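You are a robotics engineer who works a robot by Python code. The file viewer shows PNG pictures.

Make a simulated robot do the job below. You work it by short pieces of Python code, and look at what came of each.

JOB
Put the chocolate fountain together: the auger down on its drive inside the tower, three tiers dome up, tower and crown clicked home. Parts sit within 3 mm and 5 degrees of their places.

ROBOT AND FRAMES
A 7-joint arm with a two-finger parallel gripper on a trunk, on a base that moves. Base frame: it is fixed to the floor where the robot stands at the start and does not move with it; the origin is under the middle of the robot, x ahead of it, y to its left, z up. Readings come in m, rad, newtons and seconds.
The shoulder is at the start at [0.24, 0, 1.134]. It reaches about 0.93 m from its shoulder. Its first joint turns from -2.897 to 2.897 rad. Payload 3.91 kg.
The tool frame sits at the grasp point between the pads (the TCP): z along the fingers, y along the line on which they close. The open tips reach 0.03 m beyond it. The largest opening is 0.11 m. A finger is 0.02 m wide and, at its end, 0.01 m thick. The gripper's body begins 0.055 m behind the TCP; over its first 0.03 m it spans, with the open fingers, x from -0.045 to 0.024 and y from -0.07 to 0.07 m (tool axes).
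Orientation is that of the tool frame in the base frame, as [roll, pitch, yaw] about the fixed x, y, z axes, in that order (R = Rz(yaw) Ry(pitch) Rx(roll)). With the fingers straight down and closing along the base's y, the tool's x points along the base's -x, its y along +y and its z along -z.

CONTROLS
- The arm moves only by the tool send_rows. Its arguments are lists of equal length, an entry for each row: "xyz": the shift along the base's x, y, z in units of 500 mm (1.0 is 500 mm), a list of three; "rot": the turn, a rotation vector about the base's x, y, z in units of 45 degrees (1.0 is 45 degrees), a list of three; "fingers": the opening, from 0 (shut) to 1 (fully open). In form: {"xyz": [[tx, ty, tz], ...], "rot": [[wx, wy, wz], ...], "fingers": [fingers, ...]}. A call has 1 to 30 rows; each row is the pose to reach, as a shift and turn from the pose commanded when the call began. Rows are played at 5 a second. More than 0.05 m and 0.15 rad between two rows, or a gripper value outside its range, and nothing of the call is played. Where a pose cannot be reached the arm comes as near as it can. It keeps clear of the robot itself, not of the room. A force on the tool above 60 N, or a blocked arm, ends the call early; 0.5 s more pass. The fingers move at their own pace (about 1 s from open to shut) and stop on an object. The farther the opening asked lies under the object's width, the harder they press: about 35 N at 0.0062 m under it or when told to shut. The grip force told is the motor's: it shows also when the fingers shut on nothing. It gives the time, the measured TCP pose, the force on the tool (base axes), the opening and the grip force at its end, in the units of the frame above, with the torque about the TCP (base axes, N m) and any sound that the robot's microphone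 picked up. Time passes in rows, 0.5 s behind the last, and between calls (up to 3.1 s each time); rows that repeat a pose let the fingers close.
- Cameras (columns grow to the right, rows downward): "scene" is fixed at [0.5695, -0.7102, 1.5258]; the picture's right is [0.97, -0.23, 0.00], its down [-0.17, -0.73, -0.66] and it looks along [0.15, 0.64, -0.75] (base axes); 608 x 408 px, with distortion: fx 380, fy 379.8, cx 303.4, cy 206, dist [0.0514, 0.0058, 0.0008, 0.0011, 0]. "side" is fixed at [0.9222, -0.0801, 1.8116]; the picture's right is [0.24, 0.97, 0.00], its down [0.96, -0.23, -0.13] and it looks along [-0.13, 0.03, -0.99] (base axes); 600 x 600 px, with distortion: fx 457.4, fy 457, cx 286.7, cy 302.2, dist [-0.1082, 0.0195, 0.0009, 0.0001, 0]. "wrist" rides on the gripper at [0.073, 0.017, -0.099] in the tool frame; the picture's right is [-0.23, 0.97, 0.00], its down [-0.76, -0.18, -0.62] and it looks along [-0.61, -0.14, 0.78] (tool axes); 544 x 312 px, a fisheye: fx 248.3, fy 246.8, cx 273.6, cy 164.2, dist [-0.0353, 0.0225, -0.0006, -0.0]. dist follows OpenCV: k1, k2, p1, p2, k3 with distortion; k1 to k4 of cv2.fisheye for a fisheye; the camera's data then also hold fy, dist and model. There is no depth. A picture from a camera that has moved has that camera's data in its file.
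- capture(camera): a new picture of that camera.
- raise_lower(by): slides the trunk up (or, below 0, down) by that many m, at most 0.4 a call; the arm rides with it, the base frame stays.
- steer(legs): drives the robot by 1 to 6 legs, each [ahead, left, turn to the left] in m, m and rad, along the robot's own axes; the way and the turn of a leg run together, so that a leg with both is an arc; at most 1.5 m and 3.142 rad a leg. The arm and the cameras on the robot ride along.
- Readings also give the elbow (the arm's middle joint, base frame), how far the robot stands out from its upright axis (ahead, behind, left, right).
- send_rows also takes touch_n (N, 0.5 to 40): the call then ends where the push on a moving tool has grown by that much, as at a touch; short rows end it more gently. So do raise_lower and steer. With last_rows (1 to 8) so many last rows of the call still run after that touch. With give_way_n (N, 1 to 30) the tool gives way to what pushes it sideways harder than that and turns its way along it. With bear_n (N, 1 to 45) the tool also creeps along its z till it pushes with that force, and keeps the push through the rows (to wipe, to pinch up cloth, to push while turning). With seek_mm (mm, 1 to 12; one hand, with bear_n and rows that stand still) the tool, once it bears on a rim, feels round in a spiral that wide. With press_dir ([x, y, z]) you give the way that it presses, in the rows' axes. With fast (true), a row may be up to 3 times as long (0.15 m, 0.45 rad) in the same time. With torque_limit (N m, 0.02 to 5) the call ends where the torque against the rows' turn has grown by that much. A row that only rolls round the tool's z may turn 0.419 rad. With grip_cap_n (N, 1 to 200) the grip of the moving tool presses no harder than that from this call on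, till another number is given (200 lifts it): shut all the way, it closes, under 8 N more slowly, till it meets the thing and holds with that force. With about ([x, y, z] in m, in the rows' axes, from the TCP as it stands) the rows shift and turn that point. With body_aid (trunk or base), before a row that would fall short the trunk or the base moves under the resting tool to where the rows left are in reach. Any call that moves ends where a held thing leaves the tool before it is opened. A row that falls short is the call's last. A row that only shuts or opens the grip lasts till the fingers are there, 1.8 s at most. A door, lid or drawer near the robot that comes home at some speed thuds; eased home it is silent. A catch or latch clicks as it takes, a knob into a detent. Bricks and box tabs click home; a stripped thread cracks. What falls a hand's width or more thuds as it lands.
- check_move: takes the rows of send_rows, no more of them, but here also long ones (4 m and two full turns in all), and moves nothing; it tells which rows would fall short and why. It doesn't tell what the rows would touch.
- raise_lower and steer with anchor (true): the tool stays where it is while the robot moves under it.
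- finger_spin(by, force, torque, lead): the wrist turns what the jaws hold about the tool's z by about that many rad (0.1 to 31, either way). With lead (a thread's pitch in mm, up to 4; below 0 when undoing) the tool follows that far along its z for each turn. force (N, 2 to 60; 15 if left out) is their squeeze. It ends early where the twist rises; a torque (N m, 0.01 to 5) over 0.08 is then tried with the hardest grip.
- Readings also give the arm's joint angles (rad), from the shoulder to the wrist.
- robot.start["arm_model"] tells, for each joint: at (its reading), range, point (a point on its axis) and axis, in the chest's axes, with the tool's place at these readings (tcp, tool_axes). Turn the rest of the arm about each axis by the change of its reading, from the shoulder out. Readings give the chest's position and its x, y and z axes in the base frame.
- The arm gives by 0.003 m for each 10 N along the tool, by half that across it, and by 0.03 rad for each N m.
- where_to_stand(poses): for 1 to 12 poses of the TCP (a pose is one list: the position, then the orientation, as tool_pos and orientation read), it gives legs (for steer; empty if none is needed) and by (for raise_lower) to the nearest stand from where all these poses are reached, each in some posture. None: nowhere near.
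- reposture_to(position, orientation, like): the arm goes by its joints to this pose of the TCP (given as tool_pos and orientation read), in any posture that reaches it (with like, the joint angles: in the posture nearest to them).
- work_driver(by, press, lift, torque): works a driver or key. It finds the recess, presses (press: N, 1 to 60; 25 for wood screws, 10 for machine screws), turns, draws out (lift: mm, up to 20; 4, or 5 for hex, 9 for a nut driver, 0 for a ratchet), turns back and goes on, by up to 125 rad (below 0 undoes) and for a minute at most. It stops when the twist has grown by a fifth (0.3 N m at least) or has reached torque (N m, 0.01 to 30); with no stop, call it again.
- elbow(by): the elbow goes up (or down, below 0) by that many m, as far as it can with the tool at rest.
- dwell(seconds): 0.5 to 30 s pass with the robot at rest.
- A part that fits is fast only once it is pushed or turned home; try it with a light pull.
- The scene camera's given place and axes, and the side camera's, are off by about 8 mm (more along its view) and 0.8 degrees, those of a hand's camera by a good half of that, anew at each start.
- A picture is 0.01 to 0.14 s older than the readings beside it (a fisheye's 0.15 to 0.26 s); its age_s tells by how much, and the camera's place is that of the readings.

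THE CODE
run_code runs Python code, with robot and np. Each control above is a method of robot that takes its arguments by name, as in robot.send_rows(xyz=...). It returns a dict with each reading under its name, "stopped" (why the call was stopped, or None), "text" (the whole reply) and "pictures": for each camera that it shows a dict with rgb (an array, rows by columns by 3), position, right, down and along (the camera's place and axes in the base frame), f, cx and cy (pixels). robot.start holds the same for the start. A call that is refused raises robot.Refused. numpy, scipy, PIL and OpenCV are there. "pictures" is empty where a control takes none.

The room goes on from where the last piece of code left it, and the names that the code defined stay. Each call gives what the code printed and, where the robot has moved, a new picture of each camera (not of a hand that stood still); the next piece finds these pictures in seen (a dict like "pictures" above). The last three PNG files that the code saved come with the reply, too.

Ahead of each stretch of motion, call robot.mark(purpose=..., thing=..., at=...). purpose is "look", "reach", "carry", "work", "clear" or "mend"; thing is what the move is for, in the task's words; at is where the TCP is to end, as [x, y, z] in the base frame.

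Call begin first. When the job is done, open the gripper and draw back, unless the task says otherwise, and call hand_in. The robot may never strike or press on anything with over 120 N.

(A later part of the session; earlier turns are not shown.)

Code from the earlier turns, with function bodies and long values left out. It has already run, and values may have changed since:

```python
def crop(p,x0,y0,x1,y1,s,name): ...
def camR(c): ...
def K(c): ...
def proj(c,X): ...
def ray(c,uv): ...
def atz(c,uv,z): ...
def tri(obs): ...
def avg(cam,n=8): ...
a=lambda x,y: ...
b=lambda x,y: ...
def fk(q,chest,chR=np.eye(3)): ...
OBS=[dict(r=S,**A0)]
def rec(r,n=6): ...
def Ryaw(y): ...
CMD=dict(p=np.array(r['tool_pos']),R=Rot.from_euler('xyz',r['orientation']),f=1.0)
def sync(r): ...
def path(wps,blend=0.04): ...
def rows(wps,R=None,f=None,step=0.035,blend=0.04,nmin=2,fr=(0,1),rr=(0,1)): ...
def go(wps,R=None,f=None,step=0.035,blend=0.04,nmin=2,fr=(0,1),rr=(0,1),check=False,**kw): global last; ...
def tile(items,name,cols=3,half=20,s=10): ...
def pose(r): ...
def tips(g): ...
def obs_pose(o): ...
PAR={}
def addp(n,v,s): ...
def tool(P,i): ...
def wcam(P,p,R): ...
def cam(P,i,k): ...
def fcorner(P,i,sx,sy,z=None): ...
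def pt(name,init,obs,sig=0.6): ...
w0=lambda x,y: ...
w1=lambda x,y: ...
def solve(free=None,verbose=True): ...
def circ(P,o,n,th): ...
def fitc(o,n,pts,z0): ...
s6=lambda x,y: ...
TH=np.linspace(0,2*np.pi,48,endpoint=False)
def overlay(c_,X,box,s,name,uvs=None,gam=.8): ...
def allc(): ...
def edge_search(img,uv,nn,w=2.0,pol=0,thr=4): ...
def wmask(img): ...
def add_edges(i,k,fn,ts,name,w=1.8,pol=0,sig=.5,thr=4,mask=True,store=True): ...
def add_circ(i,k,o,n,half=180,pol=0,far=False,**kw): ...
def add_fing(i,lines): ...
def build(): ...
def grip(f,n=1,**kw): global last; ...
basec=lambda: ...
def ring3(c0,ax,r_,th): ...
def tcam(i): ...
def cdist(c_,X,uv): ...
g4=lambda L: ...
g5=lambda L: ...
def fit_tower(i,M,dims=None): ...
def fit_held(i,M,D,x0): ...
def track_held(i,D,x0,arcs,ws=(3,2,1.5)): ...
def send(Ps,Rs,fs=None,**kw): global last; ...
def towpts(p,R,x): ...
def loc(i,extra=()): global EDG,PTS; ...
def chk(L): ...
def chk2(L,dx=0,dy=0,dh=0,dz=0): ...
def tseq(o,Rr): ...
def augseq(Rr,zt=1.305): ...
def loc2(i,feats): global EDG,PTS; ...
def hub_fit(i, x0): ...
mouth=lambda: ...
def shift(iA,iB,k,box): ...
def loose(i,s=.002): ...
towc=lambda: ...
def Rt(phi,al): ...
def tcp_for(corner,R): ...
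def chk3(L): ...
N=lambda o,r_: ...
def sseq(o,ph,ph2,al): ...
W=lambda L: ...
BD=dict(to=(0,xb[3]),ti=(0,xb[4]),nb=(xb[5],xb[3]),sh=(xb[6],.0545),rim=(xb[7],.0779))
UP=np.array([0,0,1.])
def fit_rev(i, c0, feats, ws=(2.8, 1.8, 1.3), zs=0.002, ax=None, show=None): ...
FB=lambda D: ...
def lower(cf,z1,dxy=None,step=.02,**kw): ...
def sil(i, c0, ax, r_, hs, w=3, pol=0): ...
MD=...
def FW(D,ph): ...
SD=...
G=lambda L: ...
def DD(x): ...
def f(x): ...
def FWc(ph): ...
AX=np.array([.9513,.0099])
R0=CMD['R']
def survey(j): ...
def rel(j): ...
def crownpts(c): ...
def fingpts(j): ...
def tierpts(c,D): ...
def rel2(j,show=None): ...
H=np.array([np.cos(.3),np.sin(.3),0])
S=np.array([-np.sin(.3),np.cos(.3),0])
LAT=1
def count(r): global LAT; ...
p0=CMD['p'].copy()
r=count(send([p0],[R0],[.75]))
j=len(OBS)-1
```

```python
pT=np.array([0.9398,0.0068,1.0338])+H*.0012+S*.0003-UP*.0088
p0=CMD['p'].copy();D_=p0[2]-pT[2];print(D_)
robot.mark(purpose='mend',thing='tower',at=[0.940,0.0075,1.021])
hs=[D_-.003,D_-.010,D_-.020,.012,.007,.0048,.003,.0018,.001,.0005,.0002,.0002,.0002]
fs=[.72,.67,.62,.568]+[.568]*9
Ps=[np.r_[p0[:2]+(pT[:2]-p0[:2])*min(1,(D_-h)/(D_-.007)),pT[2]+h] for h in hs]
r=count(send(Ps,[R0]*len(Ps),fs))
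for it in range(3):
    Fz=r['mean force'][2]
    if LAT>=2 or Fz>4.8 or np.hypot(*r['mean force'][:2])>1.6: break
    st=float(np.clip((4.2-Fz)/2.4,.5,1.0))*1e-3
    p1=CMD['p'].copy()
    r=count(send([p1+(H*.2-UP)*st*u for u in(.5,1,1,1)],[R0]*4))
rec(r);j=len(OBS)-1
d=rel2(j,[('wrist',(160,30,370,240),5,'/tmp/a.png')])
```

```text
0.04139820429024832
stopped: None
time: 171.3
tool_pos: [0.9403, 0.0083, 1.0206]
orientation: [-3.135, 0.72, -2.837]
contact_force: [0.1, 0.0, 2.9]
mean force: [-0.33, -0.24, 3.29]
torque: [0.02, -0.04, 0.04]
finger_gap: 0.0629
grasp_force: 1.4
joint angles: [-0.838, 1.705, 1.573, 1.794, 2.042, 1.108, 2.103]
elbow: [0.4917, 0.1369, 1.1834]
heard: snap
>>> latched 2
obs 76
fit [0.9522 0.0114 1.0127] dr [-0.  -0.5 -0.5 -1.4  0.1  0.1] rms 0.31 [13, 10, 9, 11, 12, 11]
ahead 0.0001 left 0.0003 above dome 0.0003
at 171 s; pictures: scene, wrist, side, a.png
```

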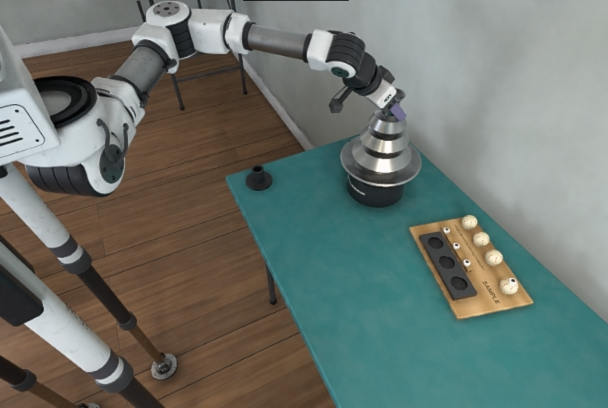

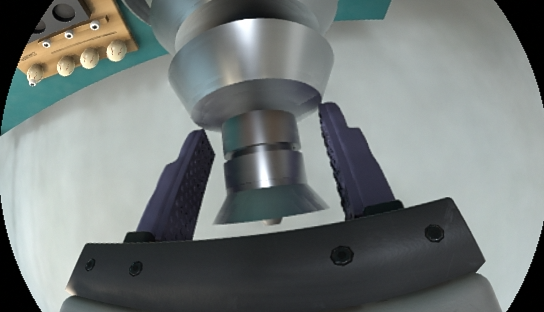

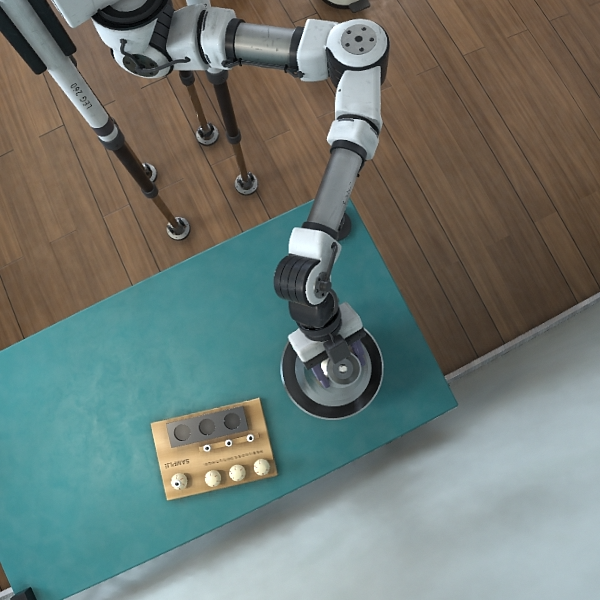

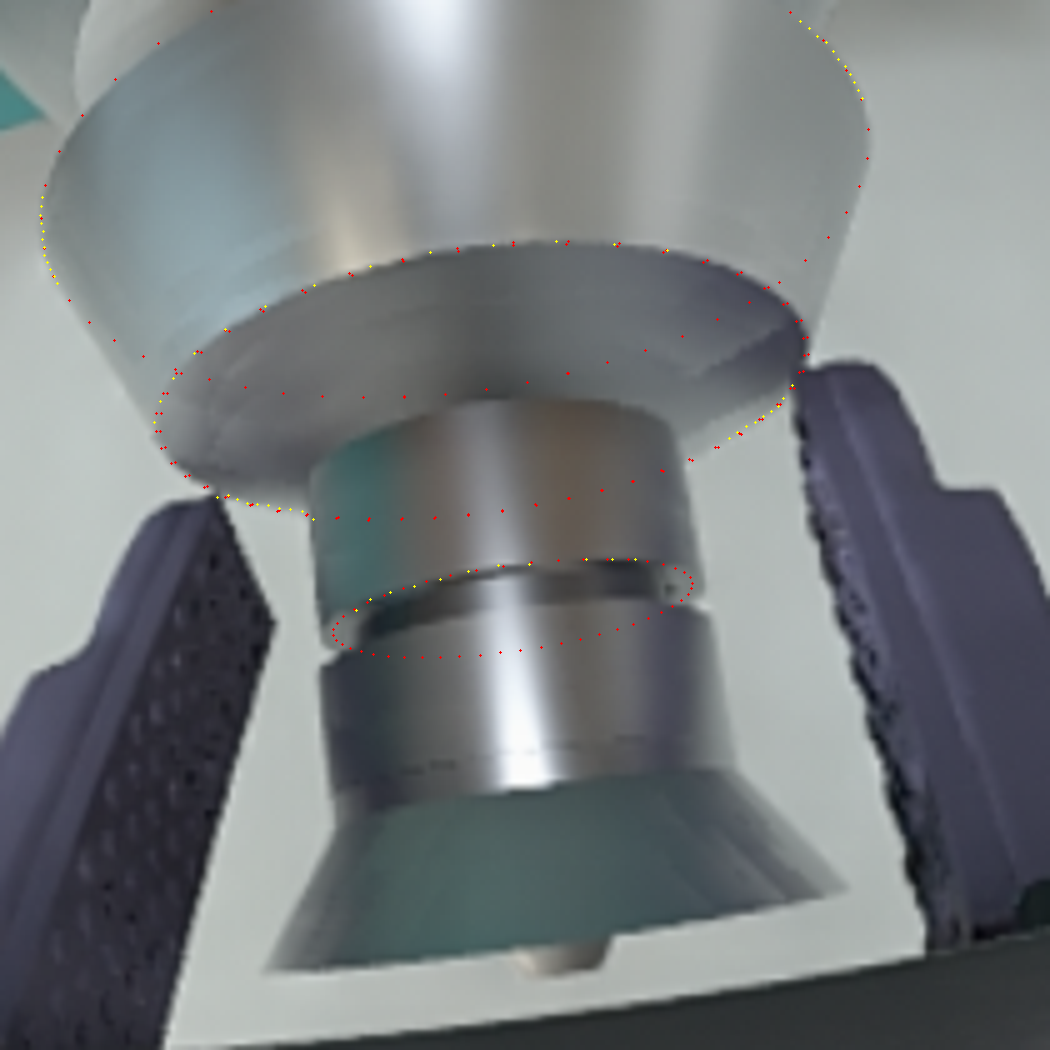

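```python
p0=CMD['p'].copy()
prof=[(0,.0005),(0,.001),(0,.0016),(0,.0024),(0,.004),(.0005,.008),(.003,.014),(.010,.022),(.024,.035),(.046,.052),(.073,.070),(.098,.086),(.114,.096),(.120,.100)]
fs=[.568]*5+[.64,.75,.87,1,1,1,1,1,1]
Ps=[p0-H*b_+UP*u_ for b_,u_ in prof]
t=robot.check_move(xyz=[((p-p0)/.5).tolist() for p in Ps],rot=[[0,0,0]]*len(Ps),fingers=fs);print(t['text'])
robot.mark(purpose='clear',thing='chocolate fountain',at=(Ps[-1]-UP*.005).round(3).tolist())
r=count(send(Ps,[R0]*len(Ps),fs))
r=count(robot.dwell(seconds=2));print(r['text'])
rec(r);j=len(OBS)-1;survey(j)
allp=np.vstack([crownpts(np.r_[AX,1.044]),tierpts(np.r_[AX,1.0123],SD),tierpts(np.r_[AX,.9659],MD),tierpts(np.r_[AX,.9159],BD)])
crop(OBS[j]['scene'],320,70,440,215,7,'/tmp/a.png')
crop(OBS[j]['side'],270,310,395,430,7,'/tmp/b.png')
for nm,k,box in(('board','side',(145,390,285,505)),('board','scene',(405,210,540,322)),('stand','scene',(240,160,278,195)),('base','scene',(345,180,410,210))):
    print(nm,k,shift(0,j,k,box))
```

```text
every row is in reach
stopped: None
time: 174.5
tool_pos: [0.8261, -0.0272, 1.12]
orientation: [-3.136, 0.719, -2.841]
contact_force: [-0.3, 0.2, -0.6]
torque: [0.0, -0.01, -0.02]
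finger_gap: 0.1095
grasp_force: 0.1
joint angles: [-1.07, 1.85, 1.316, 2.142, 1.836, 1.274, 2.016]
elbow: [0.4121, 0.153, 1.2396]
>>> latched 2
>>> latched 2
time: 176.5
tool_pos: [0.8264, -0.0273, 1.1199]
orientation: [-3.136, 0.719, -2.841]
contact_force: [-0.5, -0.3, 0.1]
mean force: [0.04, -0.14, -0.14]
torque: [-0.02, 0.02, 0.01]
finger_gap: 0.1095
grasp_force: 0.1
joint angles: [-1.07, 1.85, 1.318, 2.14, 1.834, 1.274, 2.016]
elbow: [0.4121, 0.1527, 1.241]
trunk travel left (down, up): [-0.649, 0.034]
robot x, y, heading: [0.1108, -0.2701, 0.372]
stands out: [0.788, 0.34, 0.352, 0.34]
chest position: [0.2393, -0.2198, 1.1335]
chest axes: [[0.9321, 0.3623, 0.0], [-0.3623, 0.9321, 0.0], [0.0, 0.0, 1.0]]
obs 77
fit [0.9511 0.0103 0.9157] dr [ 0.2 -0. ] rms 0.13 [25, 20]
fit [0.9508 0.0104 0.9658] dr [ 0.2 -0.1] rms 0.16 [17, 20]
fit [0.9511 0.0101 1.0124] dr [-0.1 -0.  -0.1] rms 0.25 [18, 19, 14]
fit [0.9512 0.0098 1.044 ] dr [ 0.  -0.3] rms 0.18 [17, 29]
board side (0.987, array([-0.  ,  0.01]))
board scene (0.977, array([0.03, 0.  ]))
stand scene (0.354, array([-1.4, -3.6]))
base scene (0.943, array([0.09, 0.24]))
at 177 s; pictures: scene, wrist, side, a.png, b.png
```

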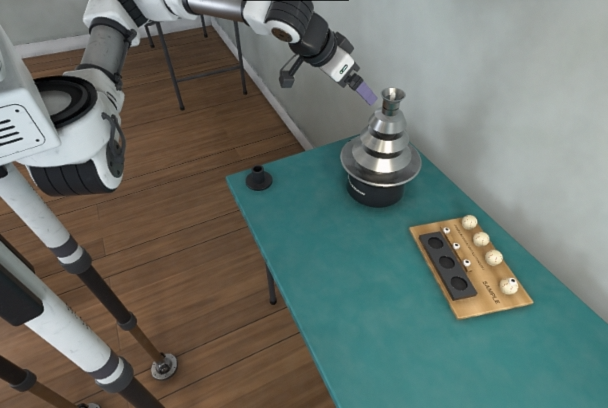

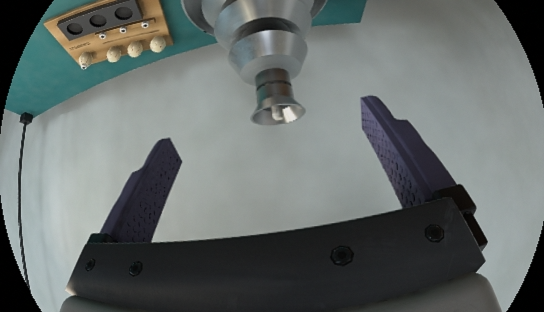

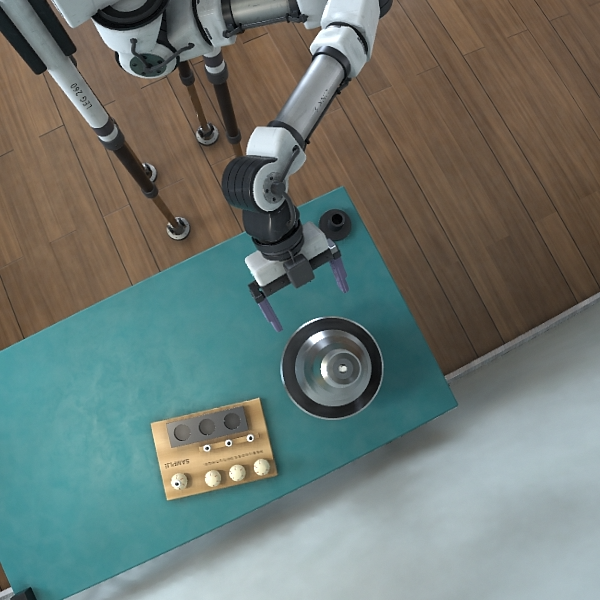

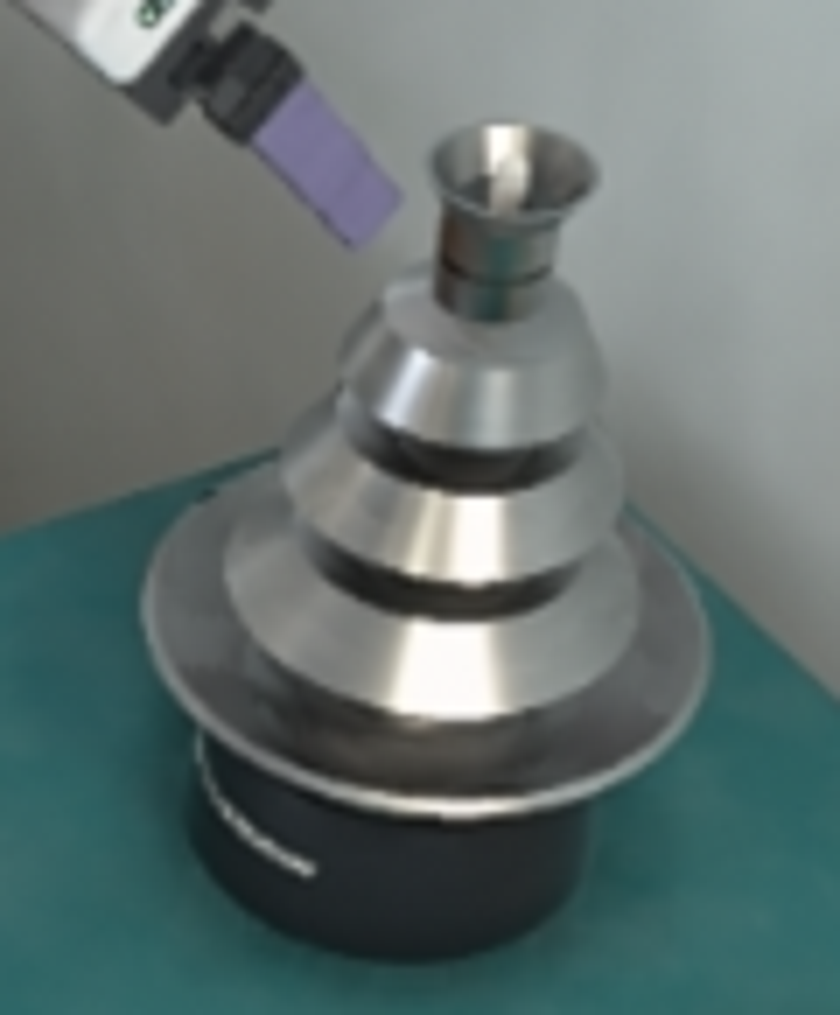

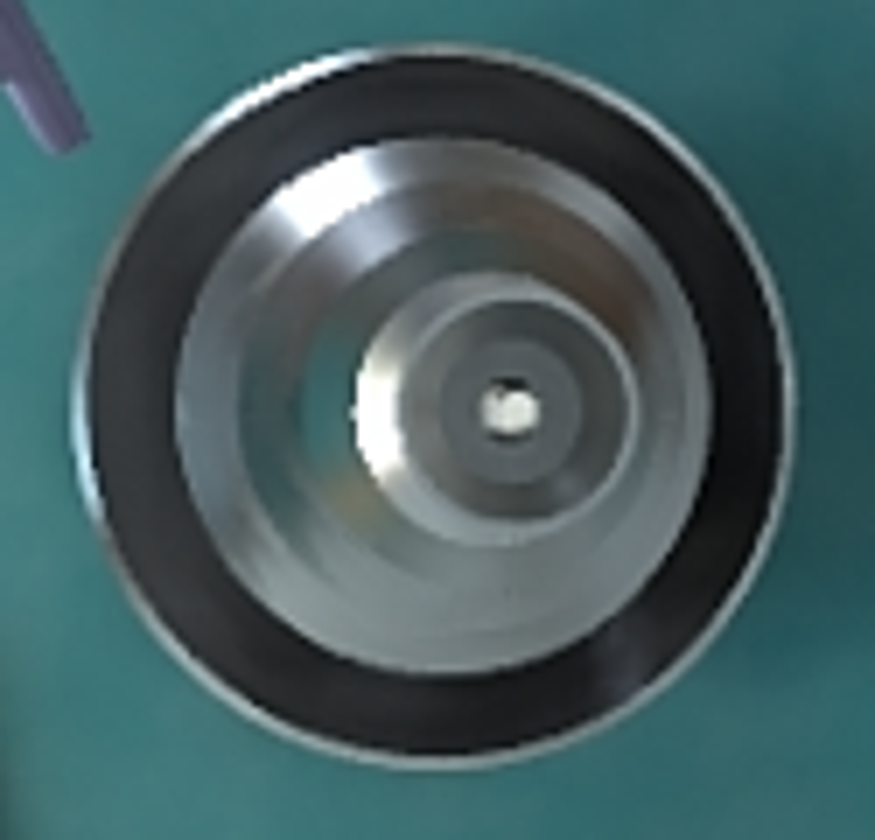

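```python
j=len(OBS)-1
st=ring3(np.r_[PAR['stand'],PAR['stand.rim'][0]],UP,PAR['stand.rim'][1],TH)
items=[]
for i,k in((0,'scene'),(j,'scene'),(j,'side')):
    c_=cam(PAR,i,k);items.append((c_,proj(c_,np.array([np.r_[PAR['stand'],.745]]))[0],proj(c_,st)))
tile(items,'/tmp/a.png',cols=3,half=24,s=8)
overlay(cam(PAR,j,'scene'),allp,(330,75,435,190),9,'/tmp/b.png')
overlay(cam(PAR,j,'wrist'),allp,(190,0,350,140),7,'/tmp/c.png')
```

```text
at 177 s; pictures: a.png, b.png, c.png
```

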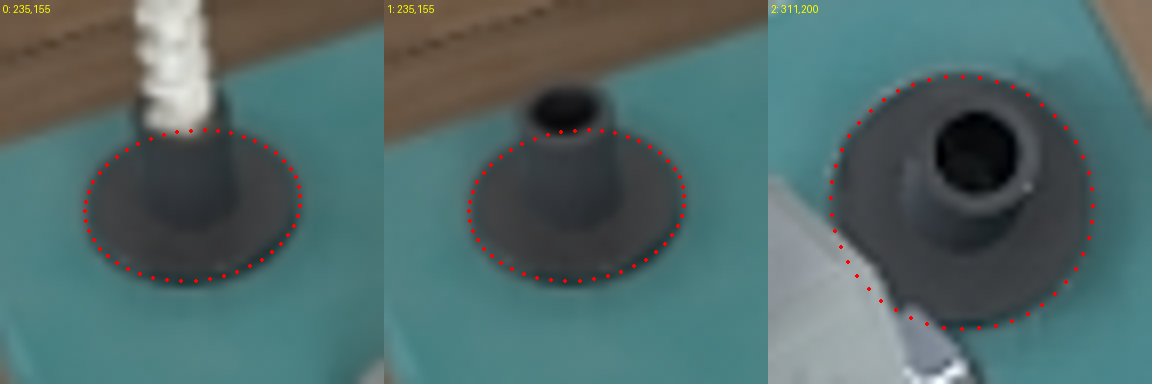

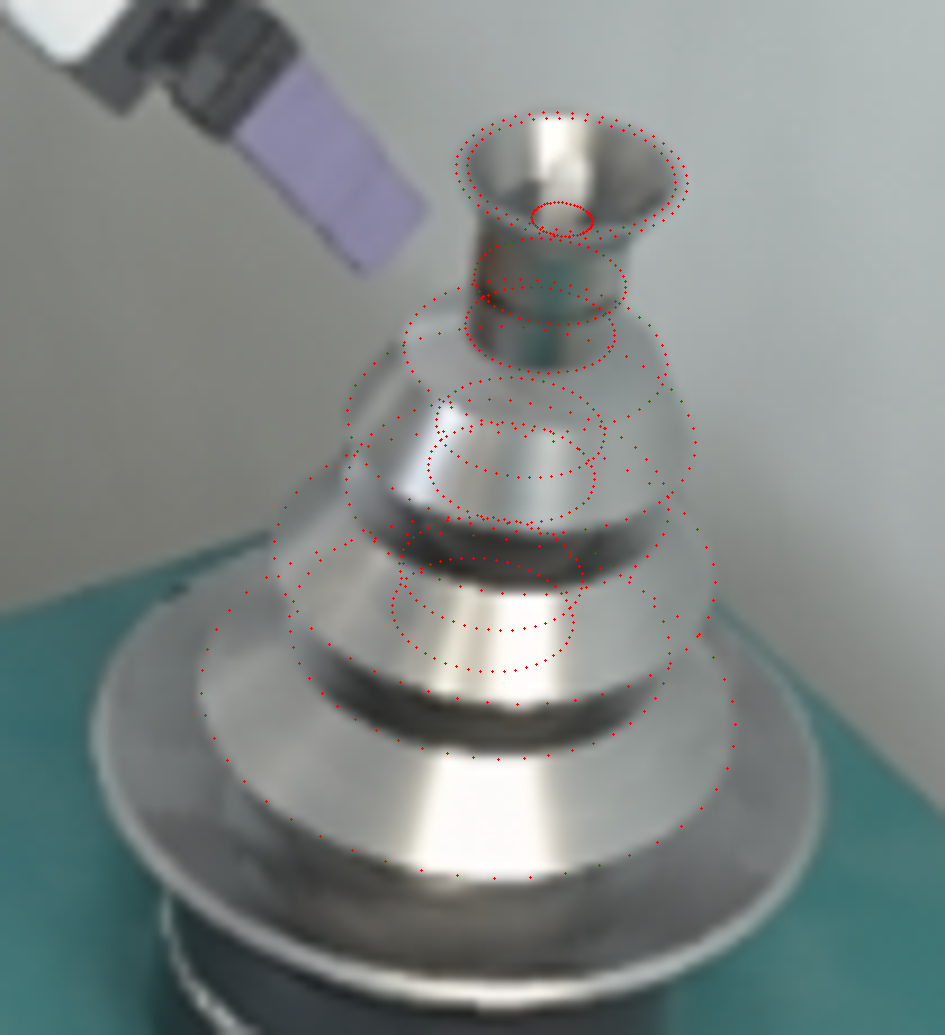

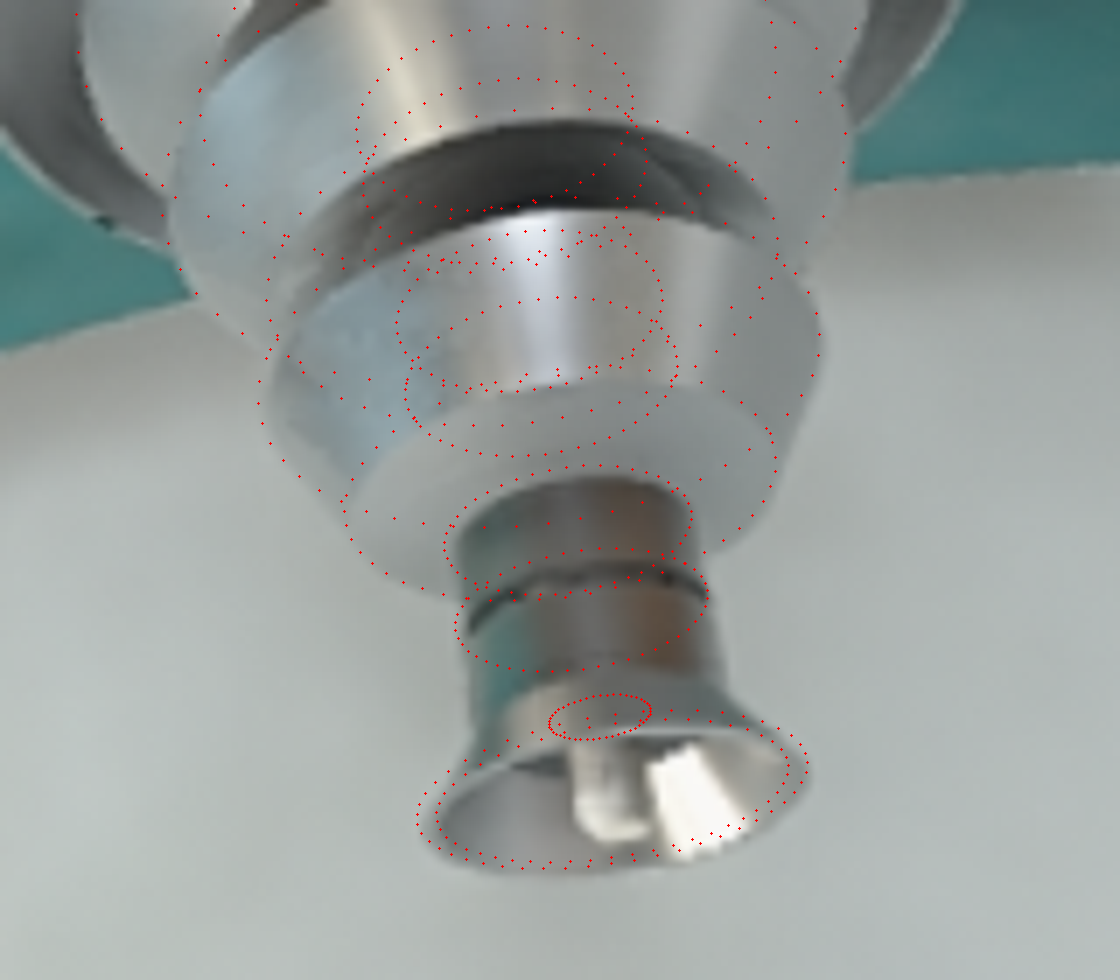

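Request:
hand_in()

```text
Handed in.
```

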